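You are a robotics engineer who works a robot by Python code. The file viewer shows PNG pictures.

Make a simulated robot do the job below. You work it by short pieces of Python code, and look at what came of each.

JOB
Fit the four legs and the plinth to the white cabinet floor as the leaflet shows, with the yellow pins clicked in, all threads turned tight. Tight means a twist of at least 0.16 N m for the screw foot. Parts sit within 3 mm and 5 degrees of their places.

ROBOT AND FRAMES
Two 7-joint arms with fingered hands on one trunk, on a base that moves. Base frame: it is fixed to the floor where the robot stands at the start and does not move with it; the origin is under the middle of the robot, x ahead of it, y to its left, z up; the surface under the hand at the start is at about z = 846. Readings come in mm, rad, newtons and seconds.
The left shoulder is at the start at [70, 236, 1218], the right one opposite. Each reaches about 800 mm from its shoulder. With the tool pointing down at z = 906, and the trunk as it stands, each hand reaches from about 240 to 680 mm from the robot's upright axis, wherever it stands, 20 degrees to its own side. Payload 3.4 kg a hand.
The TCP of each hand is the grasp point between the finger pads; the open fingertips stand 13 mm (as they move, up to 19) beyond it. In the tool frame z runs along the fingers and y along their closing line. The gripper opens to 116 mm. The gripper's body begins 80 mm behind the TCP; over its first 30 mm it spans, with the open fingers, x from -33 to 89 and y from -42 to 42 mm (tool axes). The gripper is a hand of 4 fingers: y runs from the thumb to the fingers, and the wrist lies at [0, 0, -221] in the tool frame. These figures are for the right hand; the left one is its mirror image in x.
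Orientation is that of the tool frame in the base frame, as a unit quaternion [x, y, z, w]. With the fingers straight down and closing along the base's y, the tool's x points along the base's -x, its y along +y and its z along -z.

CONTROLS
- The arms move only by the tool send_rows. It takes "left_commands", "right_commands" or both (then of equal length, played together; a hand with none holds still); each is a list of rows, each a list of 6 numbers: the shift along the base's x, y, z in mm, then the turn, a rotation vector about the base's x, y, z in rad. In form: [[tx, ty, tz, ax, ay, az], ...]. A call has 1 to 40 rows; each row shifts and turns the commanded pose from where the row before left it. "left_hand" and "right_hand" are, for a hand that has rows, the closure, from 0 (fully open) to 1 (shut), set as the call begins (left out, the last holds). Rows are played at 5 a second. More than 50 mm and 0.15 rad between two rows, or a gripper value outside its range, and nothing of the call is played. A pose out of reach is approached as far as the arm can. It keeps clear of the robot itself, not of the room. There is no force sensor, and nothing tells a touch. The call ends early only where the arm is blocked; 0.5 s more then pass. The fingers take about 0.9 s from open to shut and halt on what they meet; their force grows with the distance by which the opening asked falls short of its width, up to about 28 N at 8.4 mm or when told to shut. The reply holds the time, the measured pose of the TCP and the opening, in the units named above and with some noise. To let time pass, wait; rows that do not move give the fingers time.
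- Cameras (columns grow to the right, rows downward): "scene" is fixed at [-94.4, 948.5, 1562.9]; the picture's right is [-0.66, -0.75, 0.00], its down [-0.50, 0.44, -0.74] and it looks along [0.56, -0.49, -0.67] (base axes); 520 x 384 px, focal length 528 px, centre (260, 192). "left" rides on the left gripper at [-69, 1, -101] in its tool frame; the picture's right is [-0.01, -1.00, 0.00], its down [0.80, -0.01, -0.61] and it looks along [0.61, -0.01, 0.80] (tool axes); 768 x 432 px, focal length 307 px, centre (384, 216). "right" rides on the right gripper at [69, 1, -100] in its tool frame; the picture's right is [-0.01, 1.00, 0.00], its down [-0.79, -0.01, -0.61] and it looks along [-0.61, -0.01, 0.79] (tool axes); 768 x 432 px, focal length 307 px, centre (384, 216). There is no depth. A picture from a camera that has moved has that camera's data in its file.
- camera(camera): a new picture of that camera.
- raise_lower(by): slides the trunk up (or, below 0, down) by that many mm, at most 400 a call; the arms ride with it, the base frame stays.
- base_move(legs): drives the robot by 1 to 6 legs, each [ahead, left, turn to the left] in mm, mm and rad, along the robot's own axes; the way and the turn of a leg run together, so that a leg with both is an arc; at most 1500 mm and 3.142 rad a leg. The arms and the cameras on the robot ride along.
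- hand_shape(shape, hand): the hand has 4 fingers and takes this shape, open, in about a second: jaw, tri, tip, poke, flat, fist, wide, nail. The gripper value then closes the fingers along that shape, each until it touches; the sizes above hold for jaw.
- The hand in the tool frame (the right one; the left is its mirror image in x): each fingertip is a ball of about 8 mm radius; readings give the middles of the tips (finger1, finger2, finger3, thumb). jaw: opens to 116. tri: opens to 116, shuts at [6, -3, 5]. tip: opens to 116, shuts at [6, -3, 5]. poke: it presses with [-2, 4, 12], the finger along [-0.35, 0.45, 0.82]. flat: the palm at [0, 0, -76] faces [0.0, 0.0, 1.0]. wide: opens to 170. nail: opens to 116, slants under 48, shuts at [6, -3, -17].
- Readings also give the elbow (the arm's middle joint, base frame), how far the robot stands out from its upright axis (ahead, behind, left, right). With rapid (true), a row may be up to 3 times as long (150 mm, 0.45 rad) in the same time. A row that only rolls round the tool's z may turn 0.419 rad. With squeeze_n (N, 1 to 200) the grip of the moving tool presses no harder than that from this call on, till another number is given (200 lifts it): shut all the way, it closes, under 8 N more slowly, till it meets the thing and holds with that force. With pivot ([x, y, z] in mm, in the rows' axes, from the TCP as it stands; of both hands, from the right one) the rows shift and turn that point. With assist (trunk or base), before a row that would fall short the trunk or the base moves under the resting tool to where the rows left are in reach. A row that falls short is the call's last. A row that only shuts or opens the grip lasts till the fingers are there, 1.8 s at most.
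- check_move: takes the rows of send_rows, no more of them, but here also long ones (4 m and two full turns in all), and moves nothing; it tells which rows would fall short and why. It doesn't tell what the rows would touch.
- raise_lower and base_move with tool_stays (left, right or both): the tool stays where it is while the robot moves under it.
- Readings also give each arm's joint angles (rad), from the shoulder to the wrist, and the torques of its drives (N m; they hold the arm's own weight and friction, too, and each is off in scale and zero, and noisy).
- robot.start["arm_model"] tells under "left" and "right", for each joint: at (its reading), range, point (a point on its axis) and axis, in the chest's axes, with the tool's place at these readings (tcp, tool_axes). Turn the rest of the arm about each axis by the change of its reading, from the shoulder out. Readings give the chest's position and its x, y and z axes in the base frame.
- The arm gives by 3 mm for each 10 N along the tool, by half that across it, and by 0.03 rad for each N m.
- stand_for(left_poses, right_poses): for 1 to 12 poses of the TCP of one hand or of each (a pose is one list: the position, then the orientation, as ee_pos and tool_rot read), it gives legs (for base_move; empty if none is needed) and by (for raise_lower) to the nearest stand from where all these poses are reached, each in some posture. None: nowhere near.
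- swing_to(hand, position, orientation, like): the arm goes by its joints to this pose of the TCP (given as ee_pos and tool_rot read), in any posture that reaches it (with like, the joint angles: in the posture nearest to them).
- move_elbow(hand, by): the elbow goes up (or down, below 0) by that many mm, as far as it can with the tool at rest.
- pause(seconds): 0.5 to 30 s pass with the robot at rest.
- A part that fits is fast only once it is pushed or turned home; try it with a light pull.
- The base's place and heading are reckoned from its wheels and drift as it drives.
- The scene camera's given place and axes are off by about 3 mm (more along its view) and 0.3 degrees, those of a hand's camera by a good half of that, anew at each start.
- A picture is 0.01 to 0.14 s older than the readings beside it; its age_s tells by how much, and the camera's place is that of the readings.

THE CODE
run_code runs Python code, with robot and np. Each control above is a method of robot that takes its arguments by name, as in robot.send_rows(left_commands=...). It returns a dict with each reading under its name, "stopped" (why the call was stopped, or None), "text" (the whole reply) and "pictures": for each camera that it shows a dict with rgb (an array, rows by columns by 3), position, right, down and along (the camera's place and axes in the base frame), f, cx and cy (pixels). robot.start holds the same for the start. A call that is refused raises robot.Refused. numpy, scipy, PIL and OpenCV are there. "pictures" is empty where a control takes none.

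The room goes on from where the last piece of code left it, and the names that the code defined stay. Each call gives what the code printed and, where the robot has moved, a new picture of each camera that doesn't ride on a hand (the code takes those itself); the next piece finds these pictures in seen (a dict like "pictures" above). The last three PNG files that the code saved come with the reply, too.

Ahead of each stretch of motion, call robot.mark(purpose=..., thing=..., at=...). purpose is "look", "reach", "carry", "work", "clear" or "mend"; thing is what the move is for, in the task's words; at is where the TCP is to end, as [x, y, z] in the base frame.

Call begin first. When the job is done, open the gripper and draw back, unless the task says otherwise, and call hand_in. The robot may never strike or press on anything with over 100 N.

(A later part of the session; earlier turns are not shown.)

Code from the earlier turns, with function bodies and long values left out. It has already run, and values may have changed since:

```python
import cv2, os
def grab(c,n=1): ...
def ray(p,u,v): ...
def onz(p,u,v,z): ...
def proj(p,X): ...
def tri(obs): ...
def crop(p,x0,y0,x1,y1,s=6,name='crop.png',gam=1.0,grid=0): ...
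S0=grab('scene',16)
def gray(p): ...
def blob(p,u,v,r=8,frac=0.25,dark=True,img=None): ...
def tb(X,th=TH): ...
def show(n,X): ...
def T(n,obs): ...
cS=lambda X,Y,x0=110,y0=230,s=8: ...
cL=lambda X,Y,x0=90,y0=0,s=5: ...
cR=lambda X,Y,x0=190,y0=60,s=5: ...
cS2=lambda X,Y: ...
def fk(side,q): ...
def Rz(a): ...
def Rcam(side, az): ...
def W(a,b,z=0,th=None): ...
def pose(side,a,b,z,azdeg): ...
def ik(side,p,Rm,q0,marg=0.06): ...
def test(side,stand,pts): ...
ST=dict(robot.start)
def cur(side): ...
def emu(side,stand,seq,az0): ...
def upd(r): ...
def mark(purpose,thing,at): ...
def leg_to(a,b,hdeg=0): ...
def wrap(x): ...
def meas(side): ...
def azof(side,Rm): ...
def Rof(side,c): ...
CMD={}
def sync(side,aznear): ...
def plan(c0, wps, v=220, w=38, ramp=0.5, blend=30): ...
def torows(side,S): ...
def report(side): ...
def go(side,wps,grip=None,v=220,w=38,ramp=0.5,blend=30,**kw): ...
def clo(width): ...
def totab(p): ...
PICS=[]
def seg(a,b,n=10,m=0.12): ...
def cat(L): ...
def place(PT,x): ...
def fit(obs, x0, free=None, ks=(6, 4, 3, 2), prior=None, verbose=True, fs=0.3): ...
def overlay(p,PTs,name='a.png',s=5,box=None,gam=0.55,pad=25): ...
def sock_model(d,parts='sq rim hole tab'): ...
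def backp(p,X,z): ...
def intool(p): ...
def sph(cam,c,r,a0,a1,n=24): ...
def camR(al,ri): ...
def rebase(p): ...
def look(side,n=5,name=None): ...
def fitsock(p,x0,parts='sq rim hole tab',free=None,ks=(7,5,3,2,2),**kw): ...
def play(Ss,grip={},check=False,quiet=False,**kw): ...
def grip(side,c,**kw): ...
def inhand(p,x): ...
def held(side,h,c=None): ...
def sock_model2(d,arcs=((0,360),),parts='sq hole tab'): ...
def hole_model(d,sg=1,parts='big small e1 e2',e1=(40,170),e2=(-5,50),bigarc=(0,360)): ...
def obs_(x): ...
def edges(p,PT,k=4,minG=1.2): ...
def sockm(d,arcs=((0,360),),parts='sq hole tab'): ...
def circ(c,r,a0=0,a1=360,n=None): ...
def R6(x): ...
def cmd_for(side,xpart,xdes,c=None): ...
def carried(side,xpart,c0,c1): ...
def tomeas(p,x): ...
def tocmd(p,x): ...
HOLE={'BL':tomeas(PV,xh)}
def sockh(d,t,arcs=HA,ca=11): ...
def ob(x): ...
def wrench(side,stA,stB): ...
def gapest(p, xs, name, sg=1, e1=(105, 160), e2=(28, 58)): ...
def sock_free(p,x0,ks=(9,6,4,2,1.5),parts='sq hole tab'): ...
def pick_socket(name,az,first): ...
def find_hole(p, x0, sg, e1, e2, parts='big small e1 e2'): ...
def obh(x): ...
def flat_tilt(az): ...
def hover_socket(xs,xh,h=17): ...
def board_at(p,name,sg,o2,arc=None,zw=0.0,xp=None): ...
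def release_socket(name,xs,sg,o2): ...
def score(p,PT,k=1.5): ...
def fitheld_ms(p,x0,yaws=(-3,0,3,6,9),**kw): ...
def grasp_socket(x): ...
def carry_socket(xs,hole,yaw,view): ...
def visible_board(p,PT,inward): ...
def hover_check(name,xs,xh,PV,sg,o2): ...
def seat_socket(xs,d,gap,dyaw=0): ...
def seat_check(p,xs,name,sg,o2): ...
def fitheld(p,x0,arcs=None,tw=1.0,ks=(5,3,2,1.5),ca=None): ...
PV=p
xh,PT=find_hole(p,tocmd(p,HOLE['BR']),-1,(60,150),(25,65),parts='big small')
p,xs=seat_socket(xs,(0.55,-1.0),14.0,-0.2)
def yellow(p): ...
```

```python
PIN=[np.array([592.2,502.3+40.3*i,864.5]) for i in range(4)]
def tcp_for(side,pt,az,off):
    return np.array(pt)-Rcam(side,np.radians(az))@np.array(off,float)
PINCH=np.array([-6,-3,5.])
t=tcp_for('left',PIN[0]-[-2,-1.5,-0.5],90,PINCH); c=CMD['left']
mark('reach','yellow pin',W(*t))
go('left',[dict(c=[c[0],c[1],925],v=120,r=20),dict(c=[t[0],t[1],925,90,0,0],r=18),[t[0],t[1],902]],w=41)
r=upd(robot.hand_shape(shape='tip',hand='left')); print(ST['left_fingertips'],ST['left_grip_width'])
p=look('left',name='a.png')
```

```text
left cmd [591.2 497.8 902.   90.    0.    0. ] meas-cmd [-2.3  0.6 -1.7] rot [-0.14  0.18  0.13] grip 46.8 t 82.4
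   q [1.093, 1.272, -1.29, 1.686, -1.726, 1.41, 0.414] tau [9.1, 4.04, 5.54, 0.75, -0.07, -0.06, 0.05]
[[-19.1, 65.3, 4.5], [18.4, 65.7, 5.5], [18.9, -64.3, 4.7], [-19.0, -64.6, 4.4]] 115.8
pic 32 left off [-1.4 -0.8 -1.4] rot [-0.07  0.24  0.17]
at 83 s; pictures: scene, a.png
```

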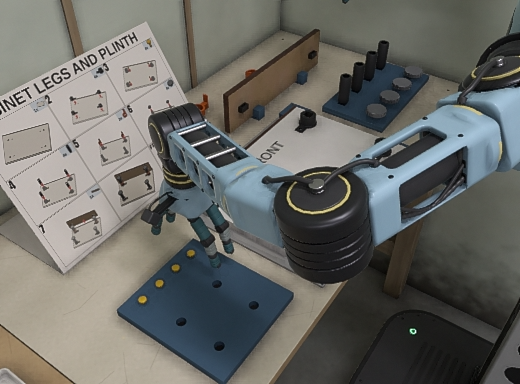

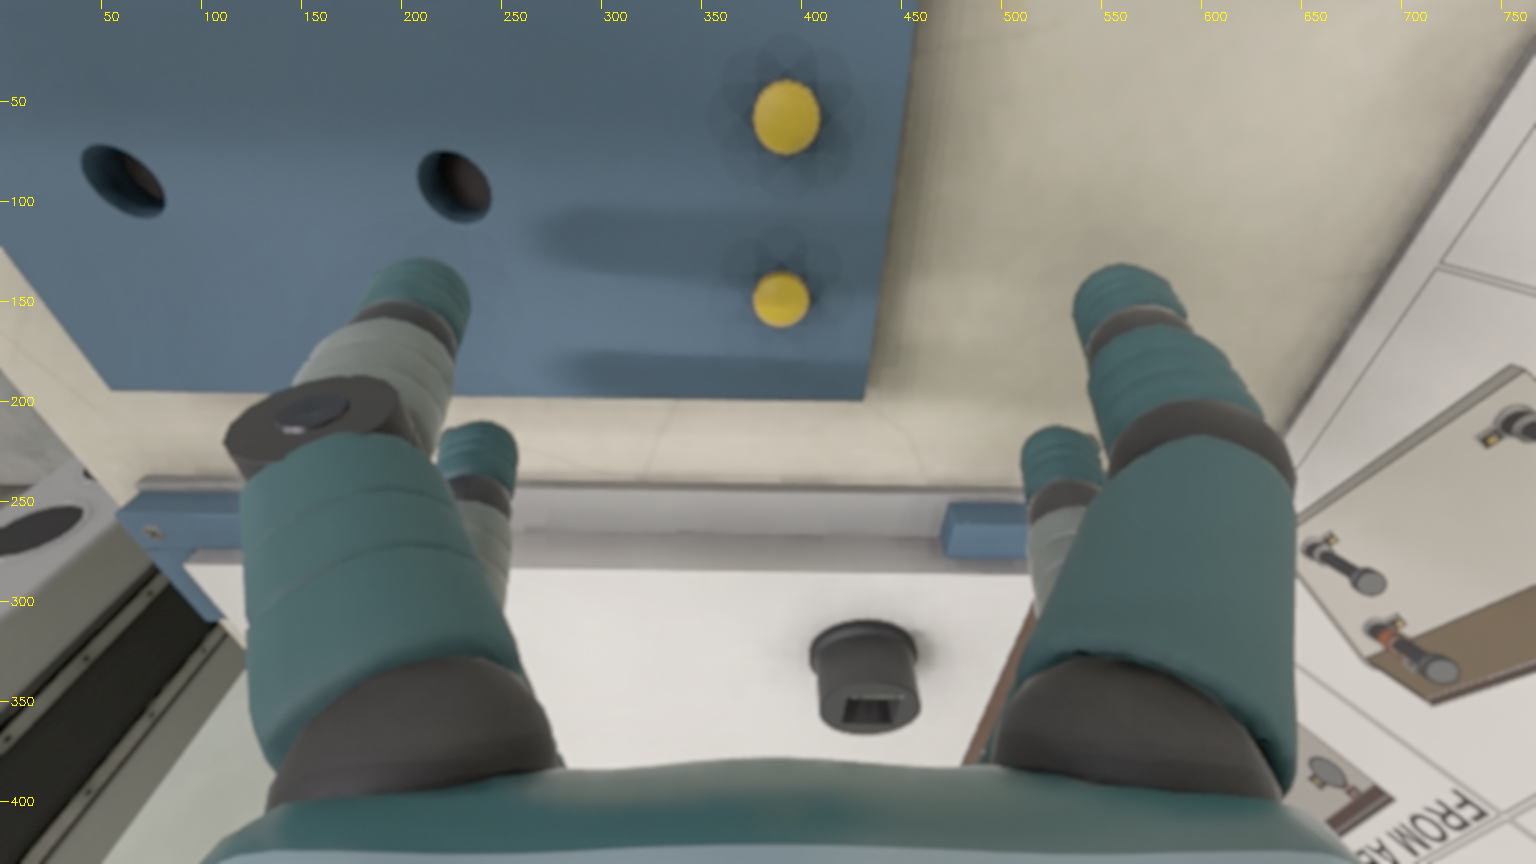

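```python
P32=p
for u,v in [(390.5,150),(393,58.5)]: print(onz(p,u,v,865.5))
print(onz(p,390.5,163.5,865.5),onz(p,393,77,865.5),onz(p,376.5,58.5,865.5),onz(p,410,58.5,865.5))
x0=onz(p,390.5,151,865.5)
t=tcp_for('left',x0,90,PINCH)
go('left',[[t[0],t[1],882]],grip=clo(32),v=25)
print(ST['left_fingertips'])
p=look('left',name='a.png'); P33=p
```

```text
[593.966 502.322 865.5  ]
[593.928 542.324 865.5  ]
[594.156 495.055 865.5  ] [594.146 535.333 865.5  ] [587.268 542.238 865.5  ] [600.788 542.412 865.5  ]
left cmd [590.98 495.8  882.    90.     0.     0.  ] meas-cmd [-0.7  0.  -1.8] rot [-0.05  0.25  0.13] grip 32.0 t 87.1
   q [1.061, 1.248, -1.306, 1.663, -1.749, 1.365, 0.419] tau [9.83, 3.34, 5.59, 0.74, -0.05, 0.04, 0.04]
[[-19.0, 23.8, 4.9], [18.4, 23.7, 4.8], [18.8, -23.9, 4.7], [-19.1, -23.6, 4.9]]
pic 33 left off [-0.3 -0.7 -1.6] rot [-0.04  0.27  0.15]
at 87 s; pictures: scene, a.png
```

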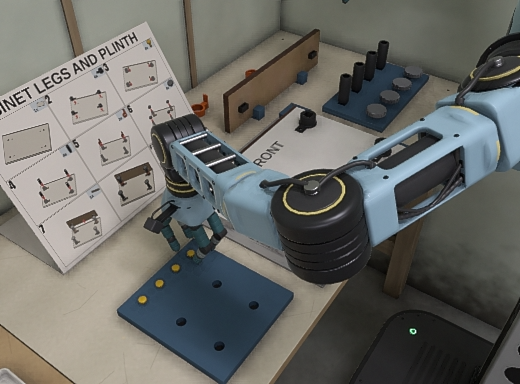

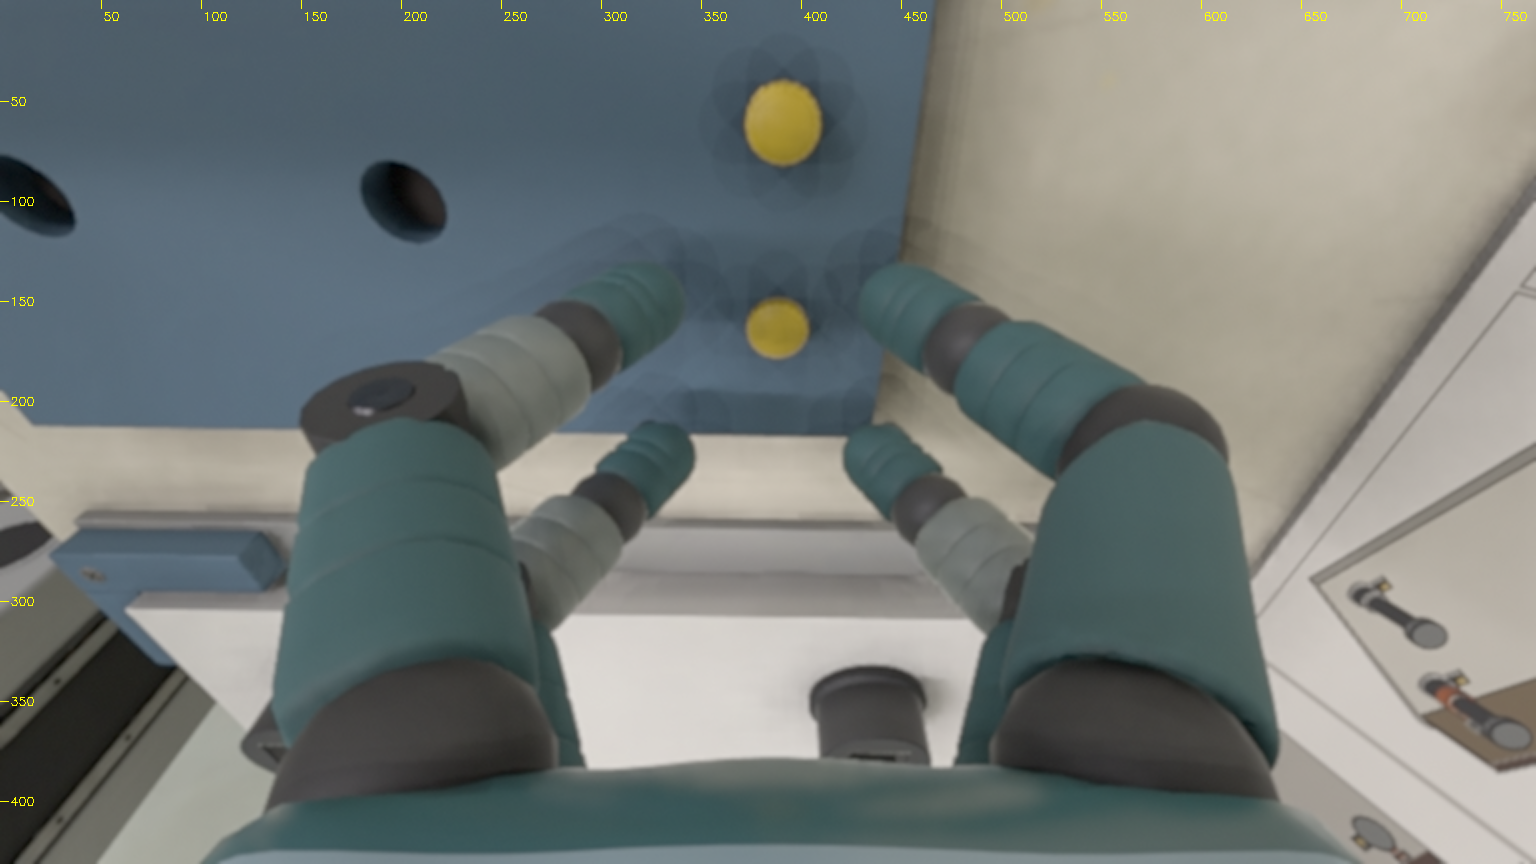

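```python
def head_model(p,c,r,t,half=80):
    v=p['position']-np.array(c[:3]); a=np.degrees(np.arctan2(v[1],v[0]))
    return cat([circ(c[:3],r,a+180-half,a+180+half,20),circ(np.array(c[:3])-[0,0,t],r,a-half,a+half,20)])
d=0.5*(P32['off']-P33['off'])
def ob(x):
    L=[]
    for q,s in [(P32,0*d),(P33,d)]:
        for i in range(2): L.append((q,head_model(q,np.array([x[3+2*i],x[4+2*i],x[2]])+s,x[0],x[1])))
    return L
X=fit(ob,[6.8,3,866.5,594,502.5,594,542.5],ks=(4,2,1.5))
overlay(P33,[o[1] for o in ob(X)[2:]],'a.png',s=8)
for q in (P32,P33):
    hA=onz(q,*( (227,93) if q is P32 else (201.5,100.5)),858)
    def oh(x): return [(q,cat([circ([x[0],x[1],x[2]],x[3]),circ([x[0]-75.7,x[4],x[2]],x[3])]))]
    fit(oh,[hA[0],hA[1],858,7.9,hA[1]],ks=(5,3,2,1.5))
crop(P33,355,135,425,195,s=14,name='b.png',gam=0.8)
```

```text
fit [  7.03   0.67 852.06 593.31 495.51 594.17 539.64] n 137 med 0.192 in 0.77 sd [0.08 0.24 1.66 0.06 0.89 0.06 0.31]
fit [518.07 524.96 856.08   8.34 525.2 ] n 120 med 0.062 in 1.0 sd [0.02 0.01 0.02 0.   0.01]
fit [516.69 525.75 856.34   8.34 525.99] n 98 med 0.102 in 1.0 sd [0.04 0.02 0.04 0.01 0.02]
at 87 s; pictures: a.png, b.png
```

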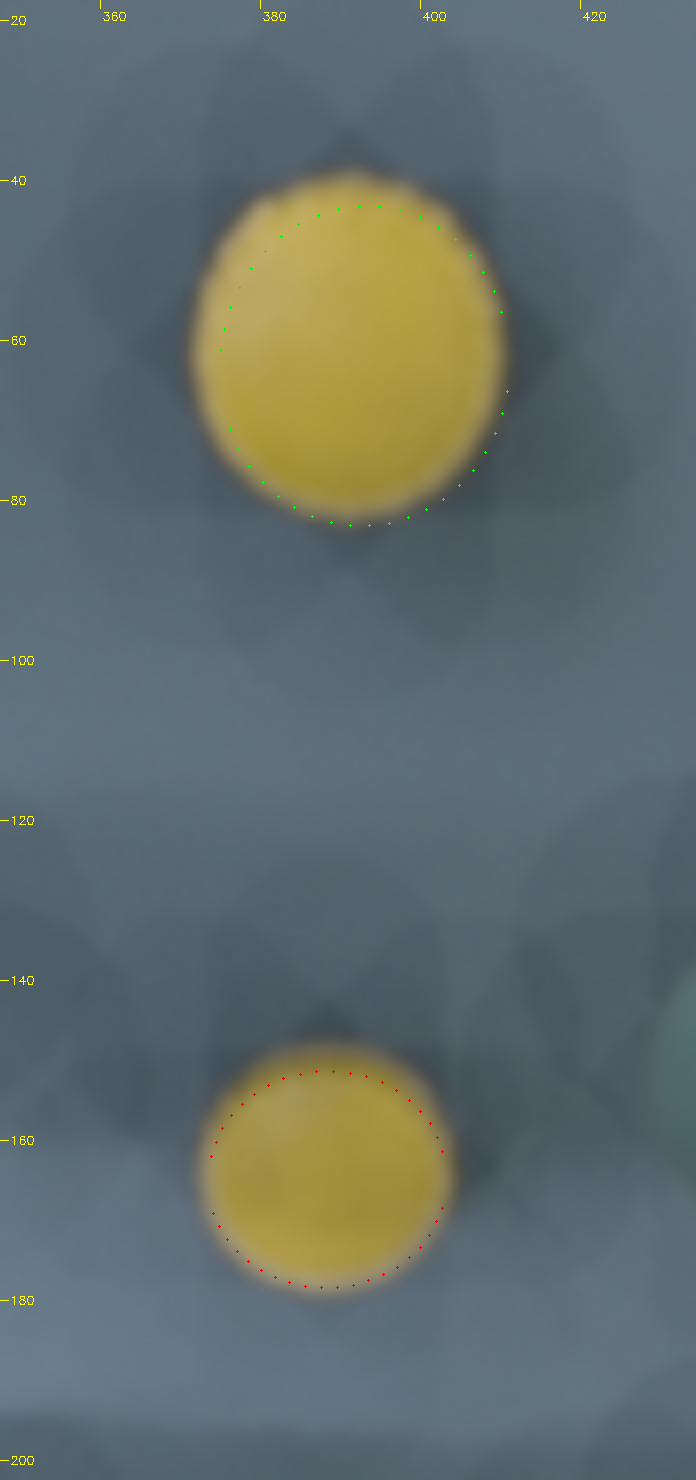

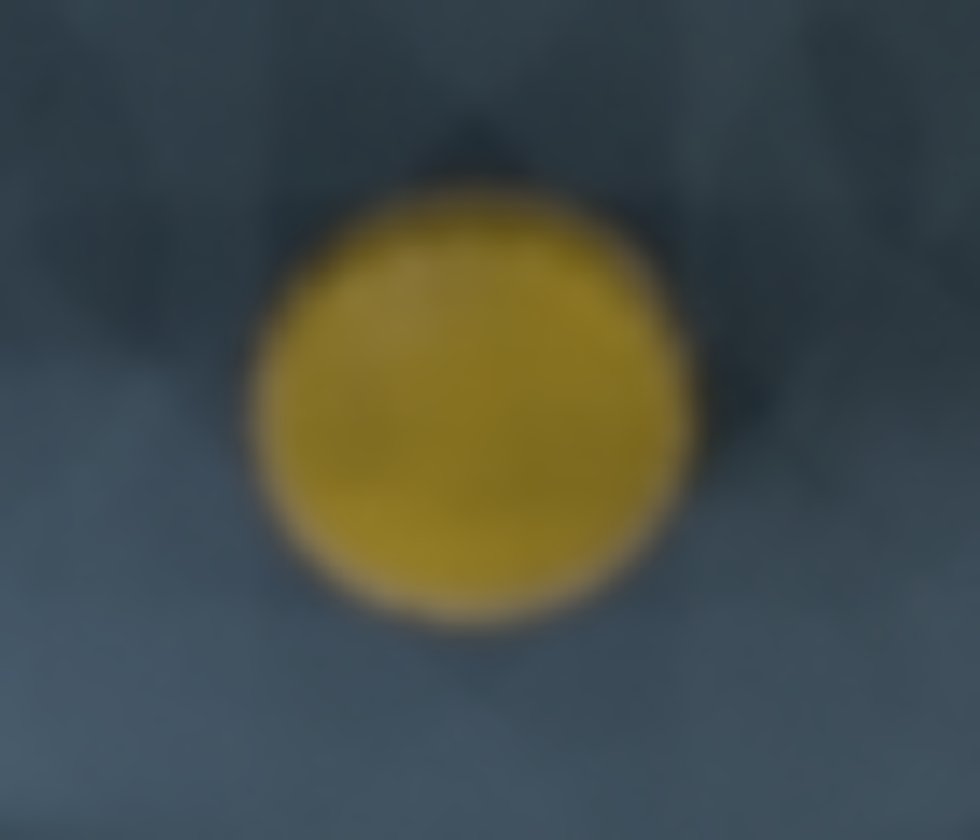

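```python
ref=np.array([516.69,525.75,856.34])
sh=[(P33,ref*0),(P32,np.array([518.07,524.96,856.08])-ref),(PICS[14],np.array([520.01,524.88,881.87-24])-ref)]
def ob(x):
    L=[]
    for q,s in sh:
        for i in range(2): L.append((q,head_model(q,np.array([x[3+2*i],x[4+2*i],x[2]])+s,x[0],x[1])))
    return L
a=onz(P33,388,165,865);b=onz(P33,391,61.5,865); print(a,b)
X=fit(ob,[6.9,2.5,865,a[0],a[1],b[0],b[1]],ks=(4,3,2,1.5))
overlay(P33,[o[1] for o in ob(X)[:2]],'a.png',s=6)
overlay(PICS[14],[o[1] for o in ob(X)[4:]],'b.png',s=6)
```

```text
[592.315 502.629 865.   ] [592.521 542.943 865.   ]
fit [  6.52   0.18 863.61 592.4  501.77 592.53 542.51] n 205 med 0.154 in 0.86 sd [0.02 0.15 0.11 0.02 0.05 0.02 0.02]
at 87 s; pictures: a.png, b.png
```

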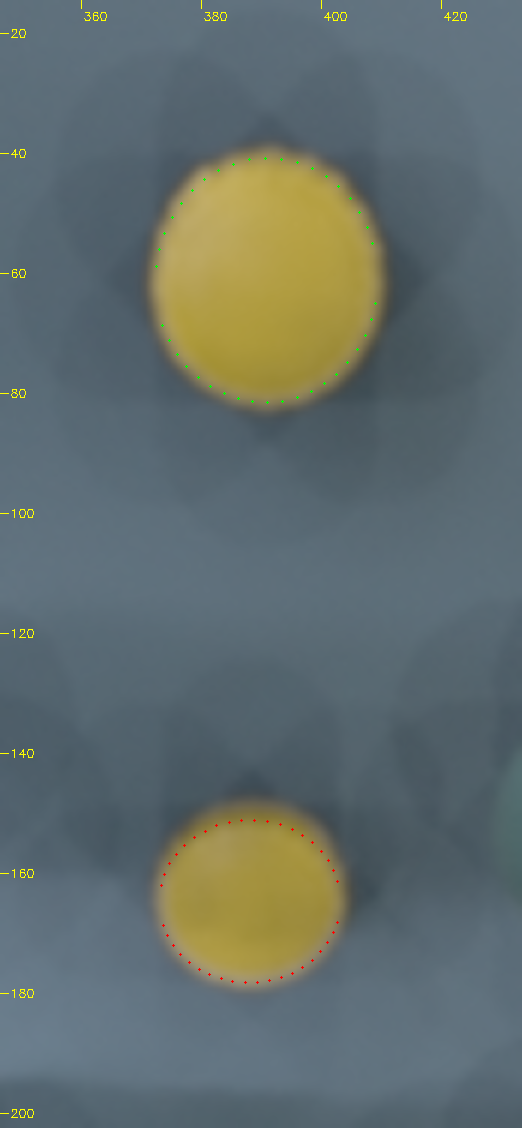

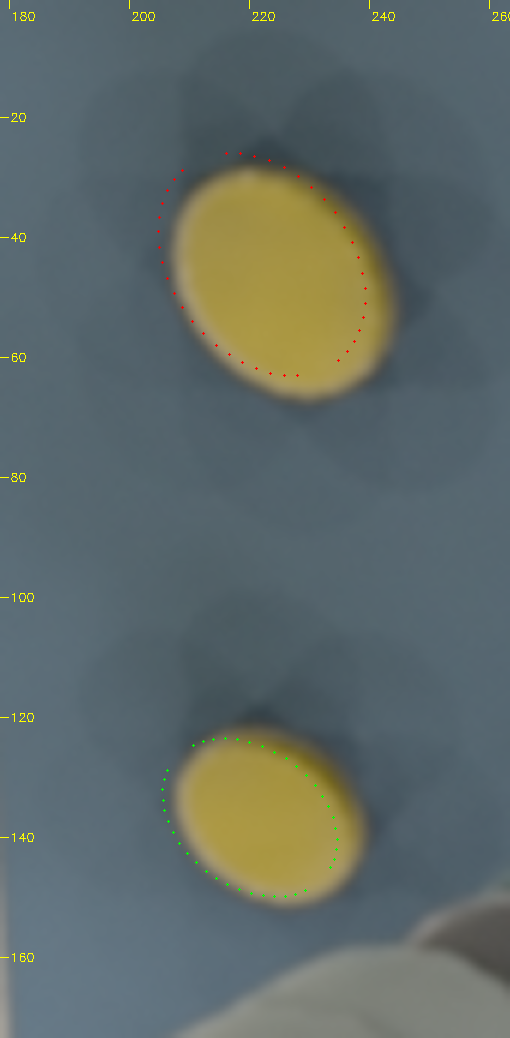

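```python
PINCH=np.array([-19,0,5.])
t=tcp_for('left',[592.4,501.8,856.3+8.3],90,PINCH); print(t)
mark('reach','yellow pin',W(*t))
go('left',[dict(c=[t[0],t[1],t[2]+7],r=5),t],v=40)
p=look('left'); P34=p
def fithead(p,x0,free=(0,1),r=6.5,arcs=((0,360),),ks=(5,3,2,1.5),**kw):
    return fit(lambda x:[(p,place(cat([circ([0,0,0],r,a,b,16 if b-a<300 else 40) for a,b in arcs]),x))],x0,free=list(free),ks=ks,**kw)
xp=fithead(p,[592.4,501.8,863.5]); xq=fithead(p,xp,(0,1,2),ks=(2,1.5))
hA=onz(p,*proj(p,ref),856.3)
def oh(x): return [(p,circ([x[0],x[1],x[2]],8.34))]
fit(oh,ref,ks=(6,4,2,1.5))
q=intool(dict(p,meas=(p['cmd'][:3],p['Rt'])))
overlay(p,[circ(xp,6.5)]+[sph(p,p['cmd'][:3]+p['Rt']@tt,8,0,360,40) for tt in p['tips']],'a.png',s=7)
```

```text
[592.4 482.8 869.6]
left cmd [592.4 482.8 869.6  90.    0.    0. ] meas-cmd [-0.9 -1.7 -0.4] rot [-0.07  0.09  0.13] grip 32.0 t 88.6
   q [1.047, 1.216, -1.314, 1.665, -1.77, 1.351, 0.454] tau [8.96, 4.13, 5.19, 0.93, 0.06, -0.06, 0.05]
pic 34 left off [ 0.3 -1.6 -0.2] rot [-0.09  0.14  0.12]
fit [592.29 503.13 863.5 ] n 40 med 0.164 in 0.98 sd [0.04 0.03]
fit [592.31 502.75 862.7 ] n 40 med 0.121 in 1.0 sd [0.02 0.13 0.26]
fit [516.84 526.42 854.83] n 60 med 0.12 in 1.0 sd [0.09 0.03 0.14]
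at 89 s; pictures: scene, a.png
```

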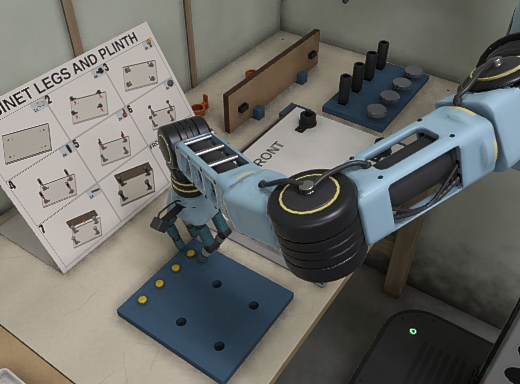

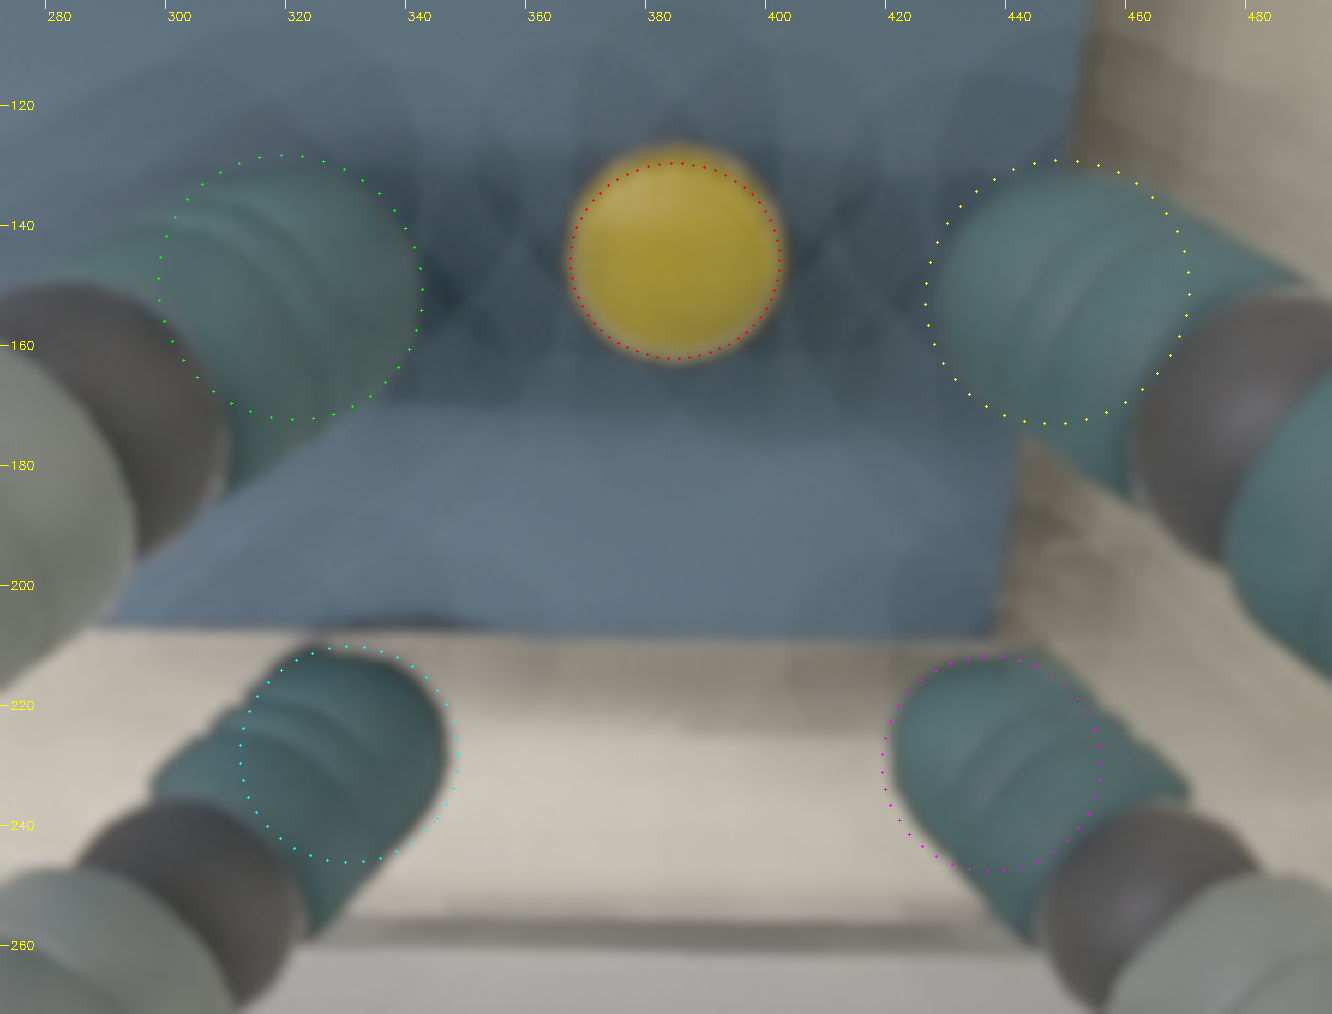

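```python
go('left',[CMD['left']+[0,1.2,-1.1,0,0,0]],v=15,ramp=0.2,quiet=True)
grip('left',1.0,squeeze_n=6); print(ST['left_fingertips'])
p=look('left'); crop(p,320,100,450,260,s=7,name='a.png',gam=0.7,grid=10); P35=p
mark('carry','yellow pin',W(442,326,880))
go('left',[CMD['left']+[0,0,22,0,0,0]],v=40); print(ST['left_fingertips'])
p=look('left',8); crop(p,320,100,450,260,s=7,name='b.png',gam=0.7,grid=10); P36=p
```

```text
left cmd [592.4 484.  868.5  90.    0.    0. ] meas-cmd [-1.3 -2.   2.2] rot [0.04 0.32 0.29] grip 23.7 t 90.3
   q [1.047, 1.215, -1.314, 1.658, -1.77, 1.354, 0.45] tau [8.95, 3.1, 4.53, 0.09, -0.36, -0.38, 0.01]
[[-19.1, 14.6, 5.8], [19.6, 12.8, 4.9], [18.4, -23.2, 4.3], [-19.1, -23.6, 4.9]]
pic 35 left off [-0.5 -2.6  1.4] rot [0.08 0.38 0.26]
left cmd [592.4 484.  890.5  90.    0.    0. ] meas-cmd [-2.2 -2.   0.1] rot [-0.05  0.25  0.22] grip 0.0 t 92.2
   q [1.073, 1.237, -1.292, 1.691, -1.752, 1.398, 0.456] tau [9.85, 3.48, 5.66, 0.47, 0.05, -0.01, 0.0]
[[-18.7, 3.7, 4.8], [19.2, 4.3, 5.1], [19.2, -10.5, 3.9], [-18.8, -9.9, 5.7]]
pic 36 left off [-1.1 -2.3  0. ] rot [-0.07  0.22  0.22]
at 92 s; pictures: scene, a.png, b.png
```

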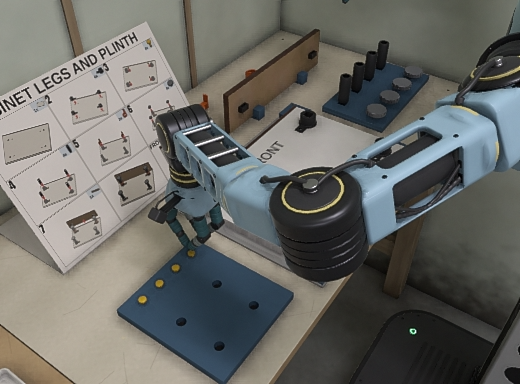

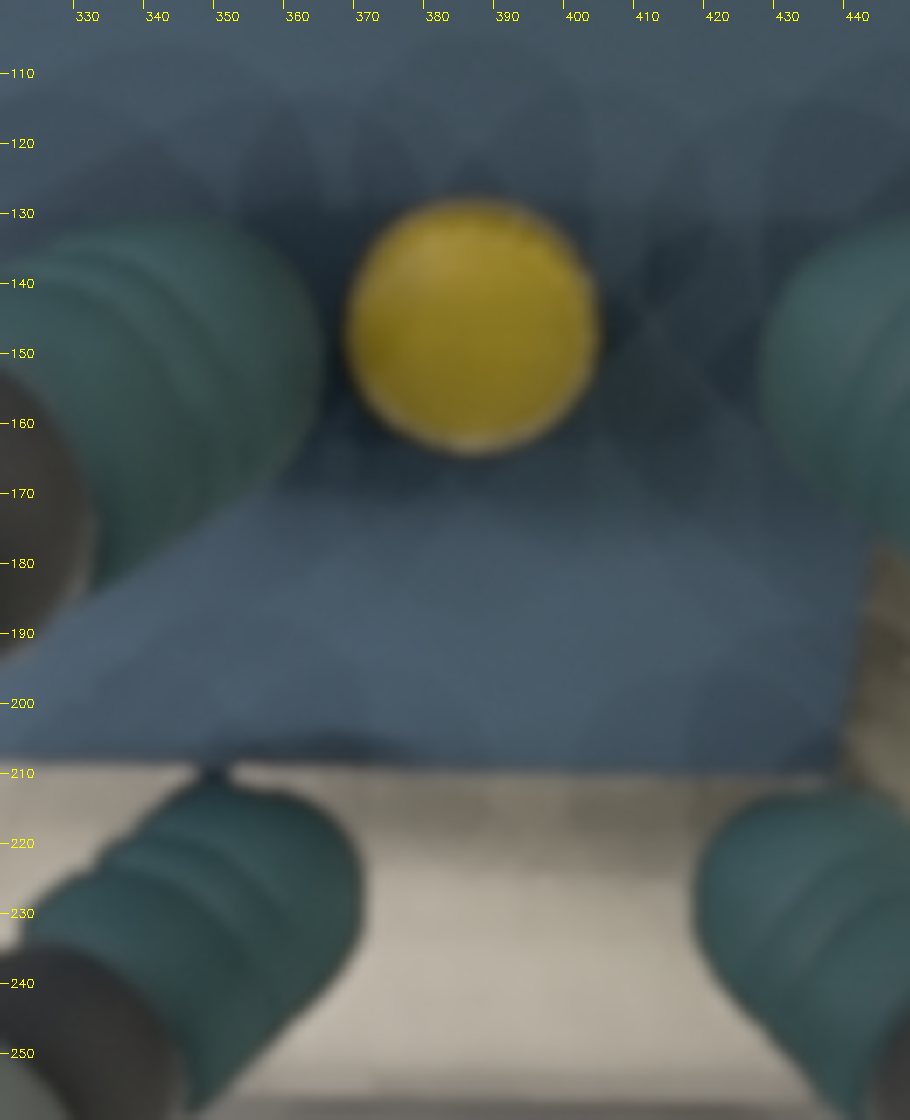

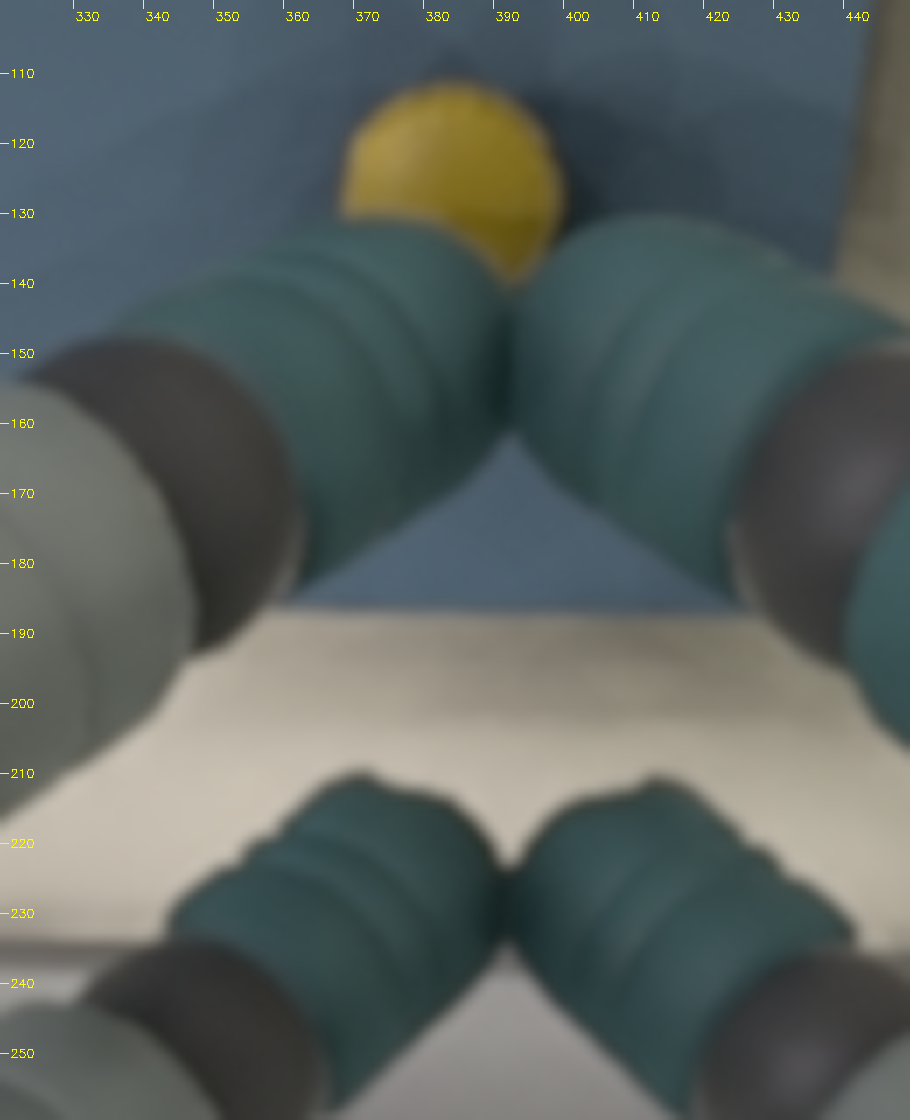

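```python
mark('mend','yellow pin',W(592.4,484,870.7))
go('left',[[592.4,484,879]],grip=clo(22),v=14,ramp=0.3,squeeze_n=8)
print(ST['left_fingertips'])
p=look('left'); P37=p
xp=fithead(p,[592.4,502.5,863.2]); xq=fithead(p,xp,(0,1,2),ks=(2,1.5))
def oh(x): return [(p,circ([x[0],x[1],x[2]],8.34))]
fit(oh,ref,ks=(6,4,2,1.5))
overlay(p,[circ(xp,6.5)]+[sph(p,p['cmd'][:3]+p['Rt']@tt,7.5,0,360,40) for tt in p['tips']],'a.png',s=7)
```

```text
left cmd [592.4 484.  879.   90.    0.    0. ] meas-cmd [-2.  -1.  -2.4] rot [-0.05  0.25  0.22] grip 22.7 t 94.2
   q [1.052, 1.227, -1.302, 1.676, -1.763, 1.37, 0.452] tau [9.41, 3.44, 5.42, 0.74, -0.04, -0.08, 0.03]
[[-19.7, 19.5, 4.2], [19.3, 17.4, 4.7], [18.6, -18.6, 5.2], [-18.9, -19.5, 4.4]]
pic 37 left off [-0.3 -1.6 -1.6] rot [-0.07  0.26  0.22]
fit [592.02 501.79 863.2 ] n 40 med 0.291 in 0.88 sd [0.08 0.09]
fit [592.05 502.53 864.86] n 40 med 0.193 in 0.8 sd [0.05 0.25 0.55]
fit [517.11 526.2  856.46] n 60 med 0.099 in 1.0 sd [0.08 0.03 0.12]
at 94 s; pictures: scene, a.png
```

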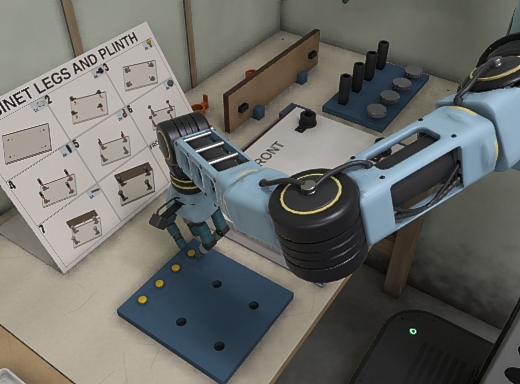

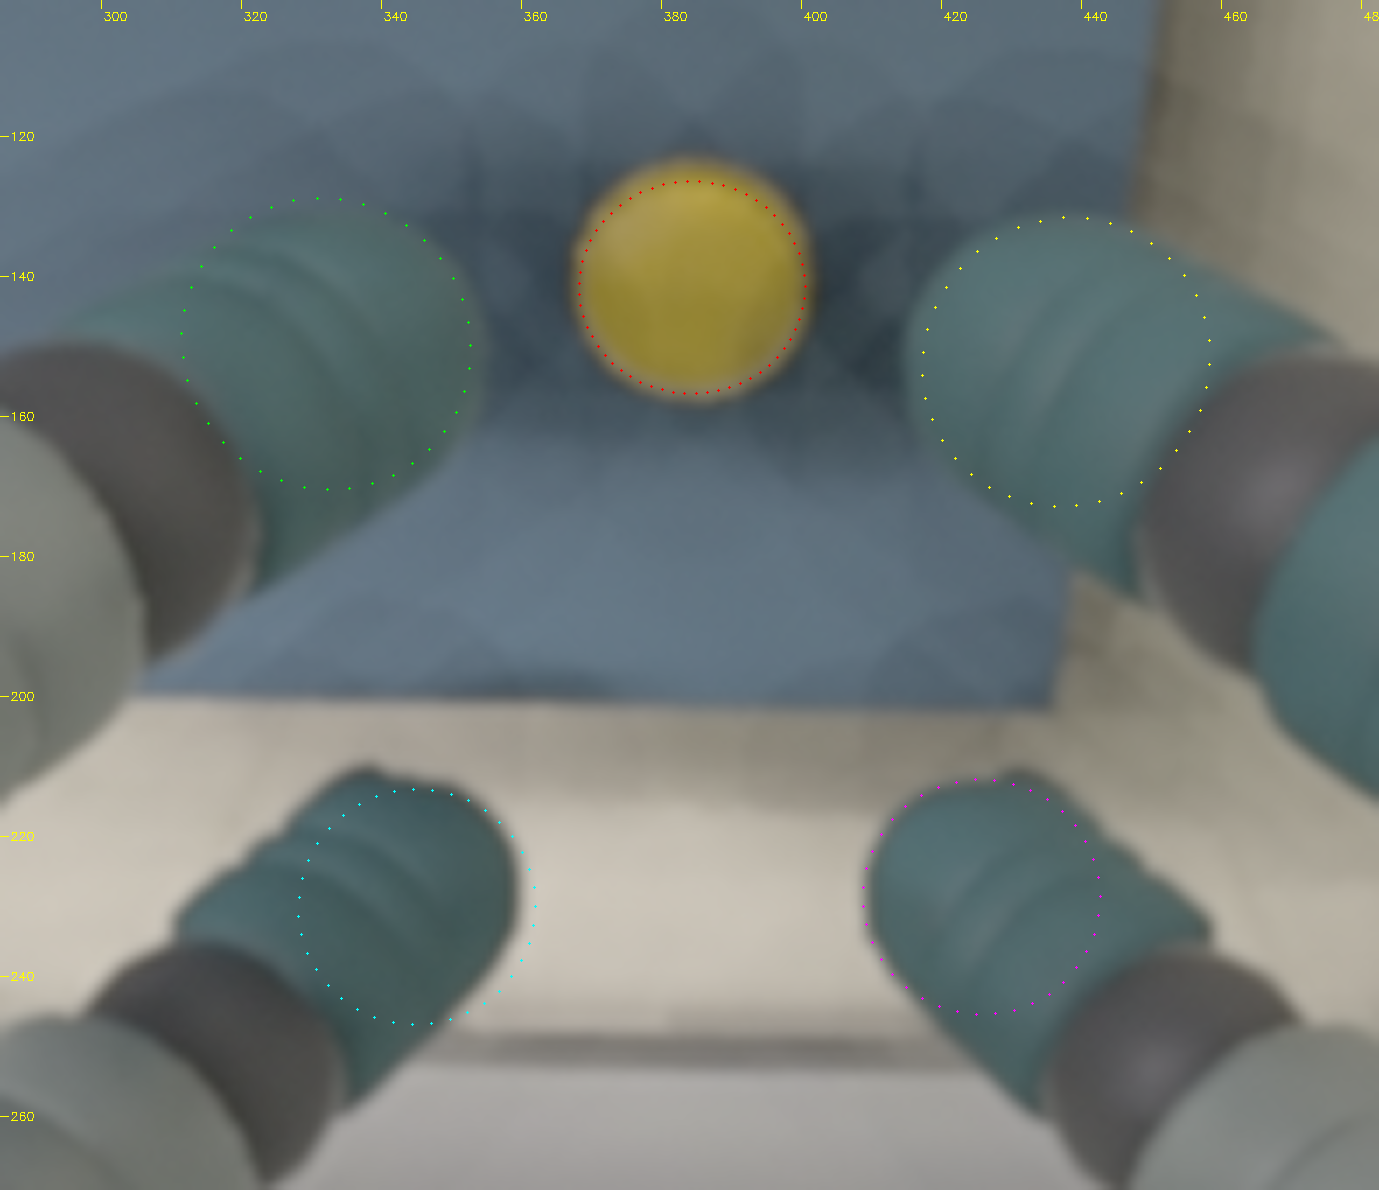

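```python
go('left',[[592.15,483.5,870.8]],v=20,ramp=0.3)
grip('left',1.0,squeeze_n=8); print(ST['left_fingertips'])
p=look('left'); crop(p,320,100,450,260,s=7,name='a.png',gam=0.7,grid=10); P38=p
```

```text
left cmd [592.15 483.5  870.8   90.     0.     0.  ] meas-cmd [-0.3 -1.5 -0.9] rot [-0.14  0.18  0.13] grip 22.7 t 95.3
   q [1.04, 1.216, -1.307, 1.662, -1.772, 1.353, 0.45] tau [8.97, 3.33, 5.23, 0.36, -0.05, -0.02, 0.02]
left cmd [592.15 483.5  870.8   90.     0.     0.  ] meas-cmd [-0.1 -1.8 -0.9] rot [-0.07  0.09  0.13] grip 6.7 t 96.8
   q [1.04, 1.215, -1.307, 1.662, -1.772, 1.354, 0.45] tau [9.22, 4.06, 4.8, 0.83, -0.03, 0.01, 0.04]
[[-19.7, 11.6, 4.3], [19.1, 6.0, 4.1], [18.9, -6.0, 4.2], [-19.0, -11.1, 4.7]]
pic 38 left off [ 0.9 -2.2 -1. ] rot [-0.05  0.12  0.16]
at 97 s; pictures: scene, a.png
```

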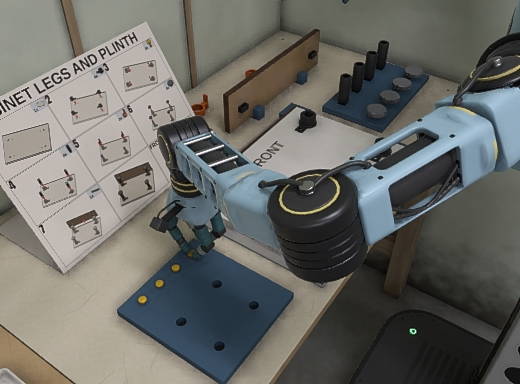

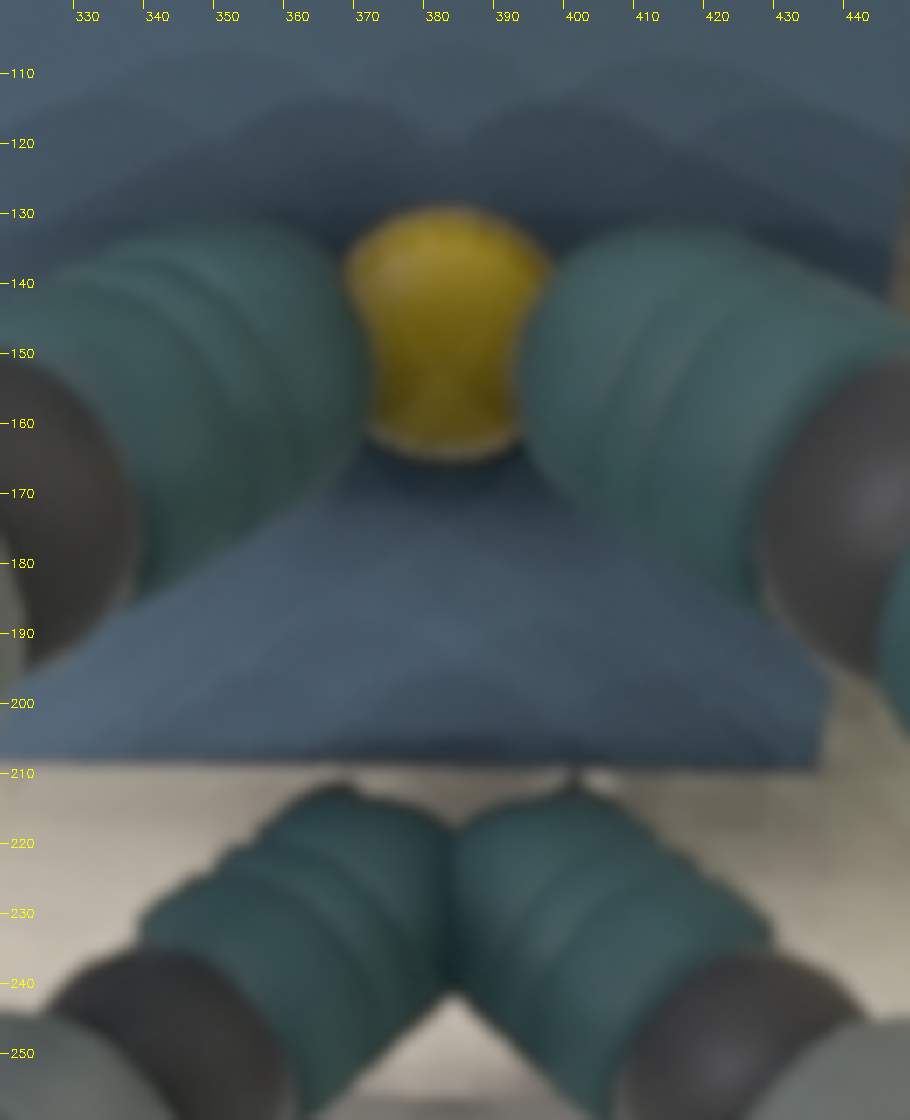

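```python
mark('carry','yellow pin',W(442,326,880))
go('left',[CMD['left']+[0,0,24,0,0,0]],v=40); print(ST['left_fingertips'])
p=look('left',8); crop(p,340,90,430,190,s=11,name='b.png',gam=0.6,grid=10); P39=p
S=look('scene',6); crop(S,150,200,240,290,s=11,name='a.png',gam=0.7,grid=10)
```

```text
left cmd [592.15 483.5  894.8   90.     0.     0.  ] meas-cmd [-1.3  0.1 -0.1] rot [-0.07  0.09  0.13] grip 0.0 t 98.7
   q [1.072, 1.241, -1.279, 1.698, -1.749, 1.408, 0.456] tau [9.71, 3.21, 5.62, 0.43, 0.0, 0.04, 0.02]
[[-19.4, 6.5, 4.1], [18.5, 6.8, 5.1], [19.0, -5.5, 5.4], [-19.3, -5.1, 3.3]]
pic 39 left off [-0.4 -1.4 -0.4] rot [-0.08  0.22  0.14]
at 99 s; pictures: scene, b.png, a.png
```

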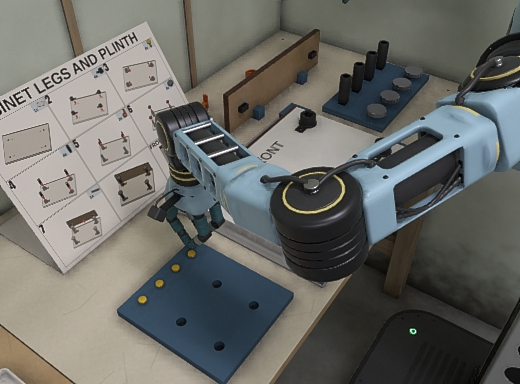

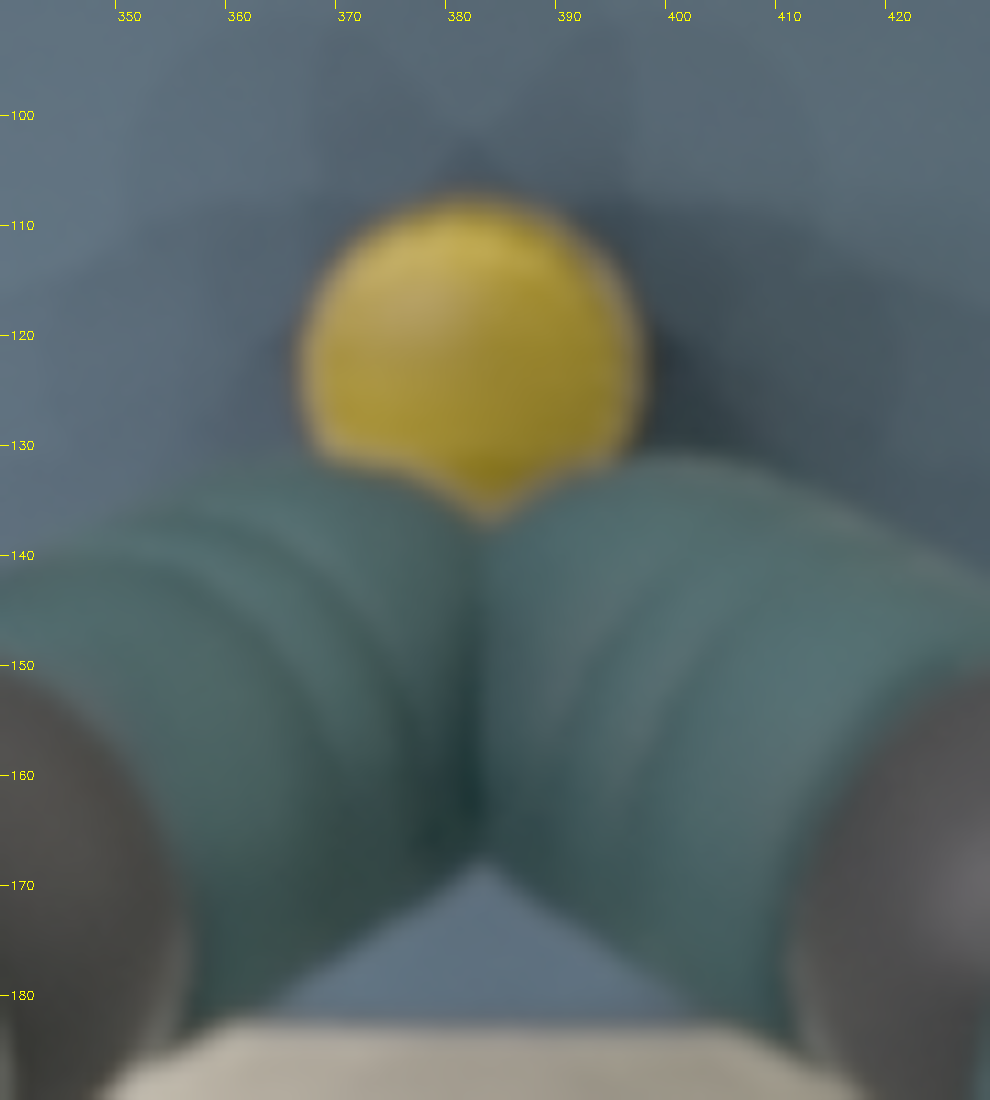

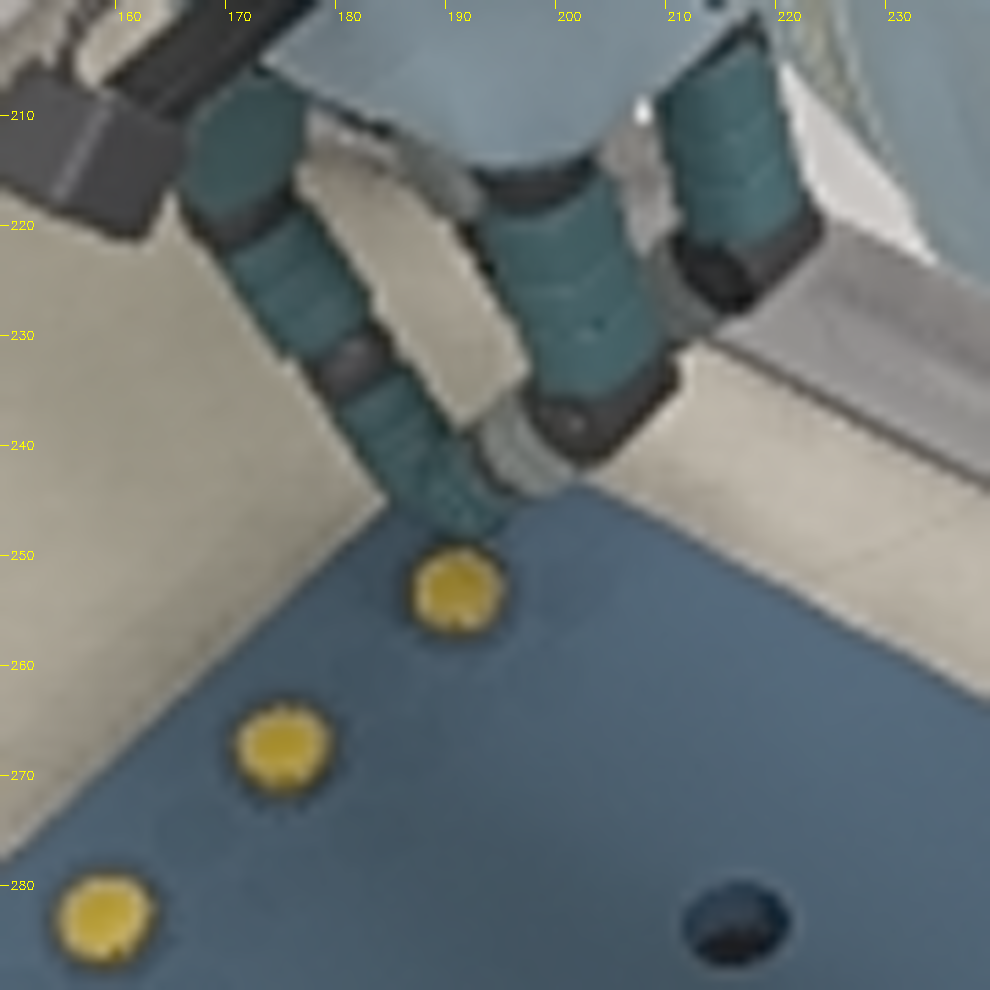

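```python
p=P39
def oh(x): return [(p,circ([x[0],x[1],x[2]],8.34))]
xr=fit(oh,ref,ks=(6,4,2,1.5)); print(xr-ref)
xp=fithead(p,[592,502.5,863],(0,1,2),arcs=((-20,200),))
x2=fithead(p,[592.5,542.5,863.5],(0,1,2))
S0t=totab(S0)
for q in (S0t,S):
    print([np.round(blob(q,u,v,7,0.5,dark=False,img=yellow(q)),2) for u,v in [(190.5,252.5),(175,267)]])
```

```text
fit [516.86 525.87 855.3 ] n 60 med 0.084 in 1.0 sd [0.07 0.03 0.13]
[ 0.167  0.118 -1.035]
fit [590.8  502.66 863.55] n 16 med 0.222 in 0.88 sd [0.09 0.57 1.71]
fit [592.58 542.58 861.75] n 28 med 0.04 in 1.0 sd [0.01 0.01 0.11]
[array([190.54, 252.89,  40.11]), array([175.24, 267.49,  41.85])]
[array([190.99, 253.24,  44.39]), array([175.24, 267.55,  43.02])]
at 99 s; pictures: none, as the robot has not moved
```

```python
mark('mend','yellow pin',W(591.5,483.5,865))
r=upd(robot.hand_shape(shape='nail',hand='left')); print(ST['left_fingertips'],ST['left_grip_width'])
go('left',[[591.5,483.5,880]],grip=clo(24),v=14,squeeze_n=8)
print(ST['left_fingertips'])
p=look('left',8,name='a.png'); P40=p
overlay(p,[sph(p,p['cmd'][:3]+p['Rt']@tt,7.5,0,360,40) for tt in p['tips']],'b.png',s=6,pad=45,gam=0.6)
S=look('scene',6); crop(S,150,200,250,290,s=11,name='c.png',gam=0.7,grid=10)
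```

```text
[[-18.9, 63.4, 6.7], [18.8, 62.0, 5.7], [19.6, -62.0, 5.6], [-19.1, -63.4, 4.4]] 114.8
left cmd [591.5 483.5 880.   90.    0.    0. ] meas-cmd [ 0.2 -1.5 -0.7] rot [-0.07  0.09  0.13] grip 24.3 t 102.7
   q [1.049, 1.227, -1.292, 1.677, -1.765, 1.375, 0.452] tau [9.26, 3.41, 5.52, 0.44, -0.05, -0.07, 0.04]
[[-19.0, 19.5, -17.3], [19.5, 19.8, -17.1], [18.8, -20.2, -16.5], [-18.5, -20.7, -16.9]]
pic 41 left off [ 1.  -2.1 -0.7] rot [-0.05  0.16  0.16]
at 103 s; pictures: scene, a.png, b.png, c.png
```

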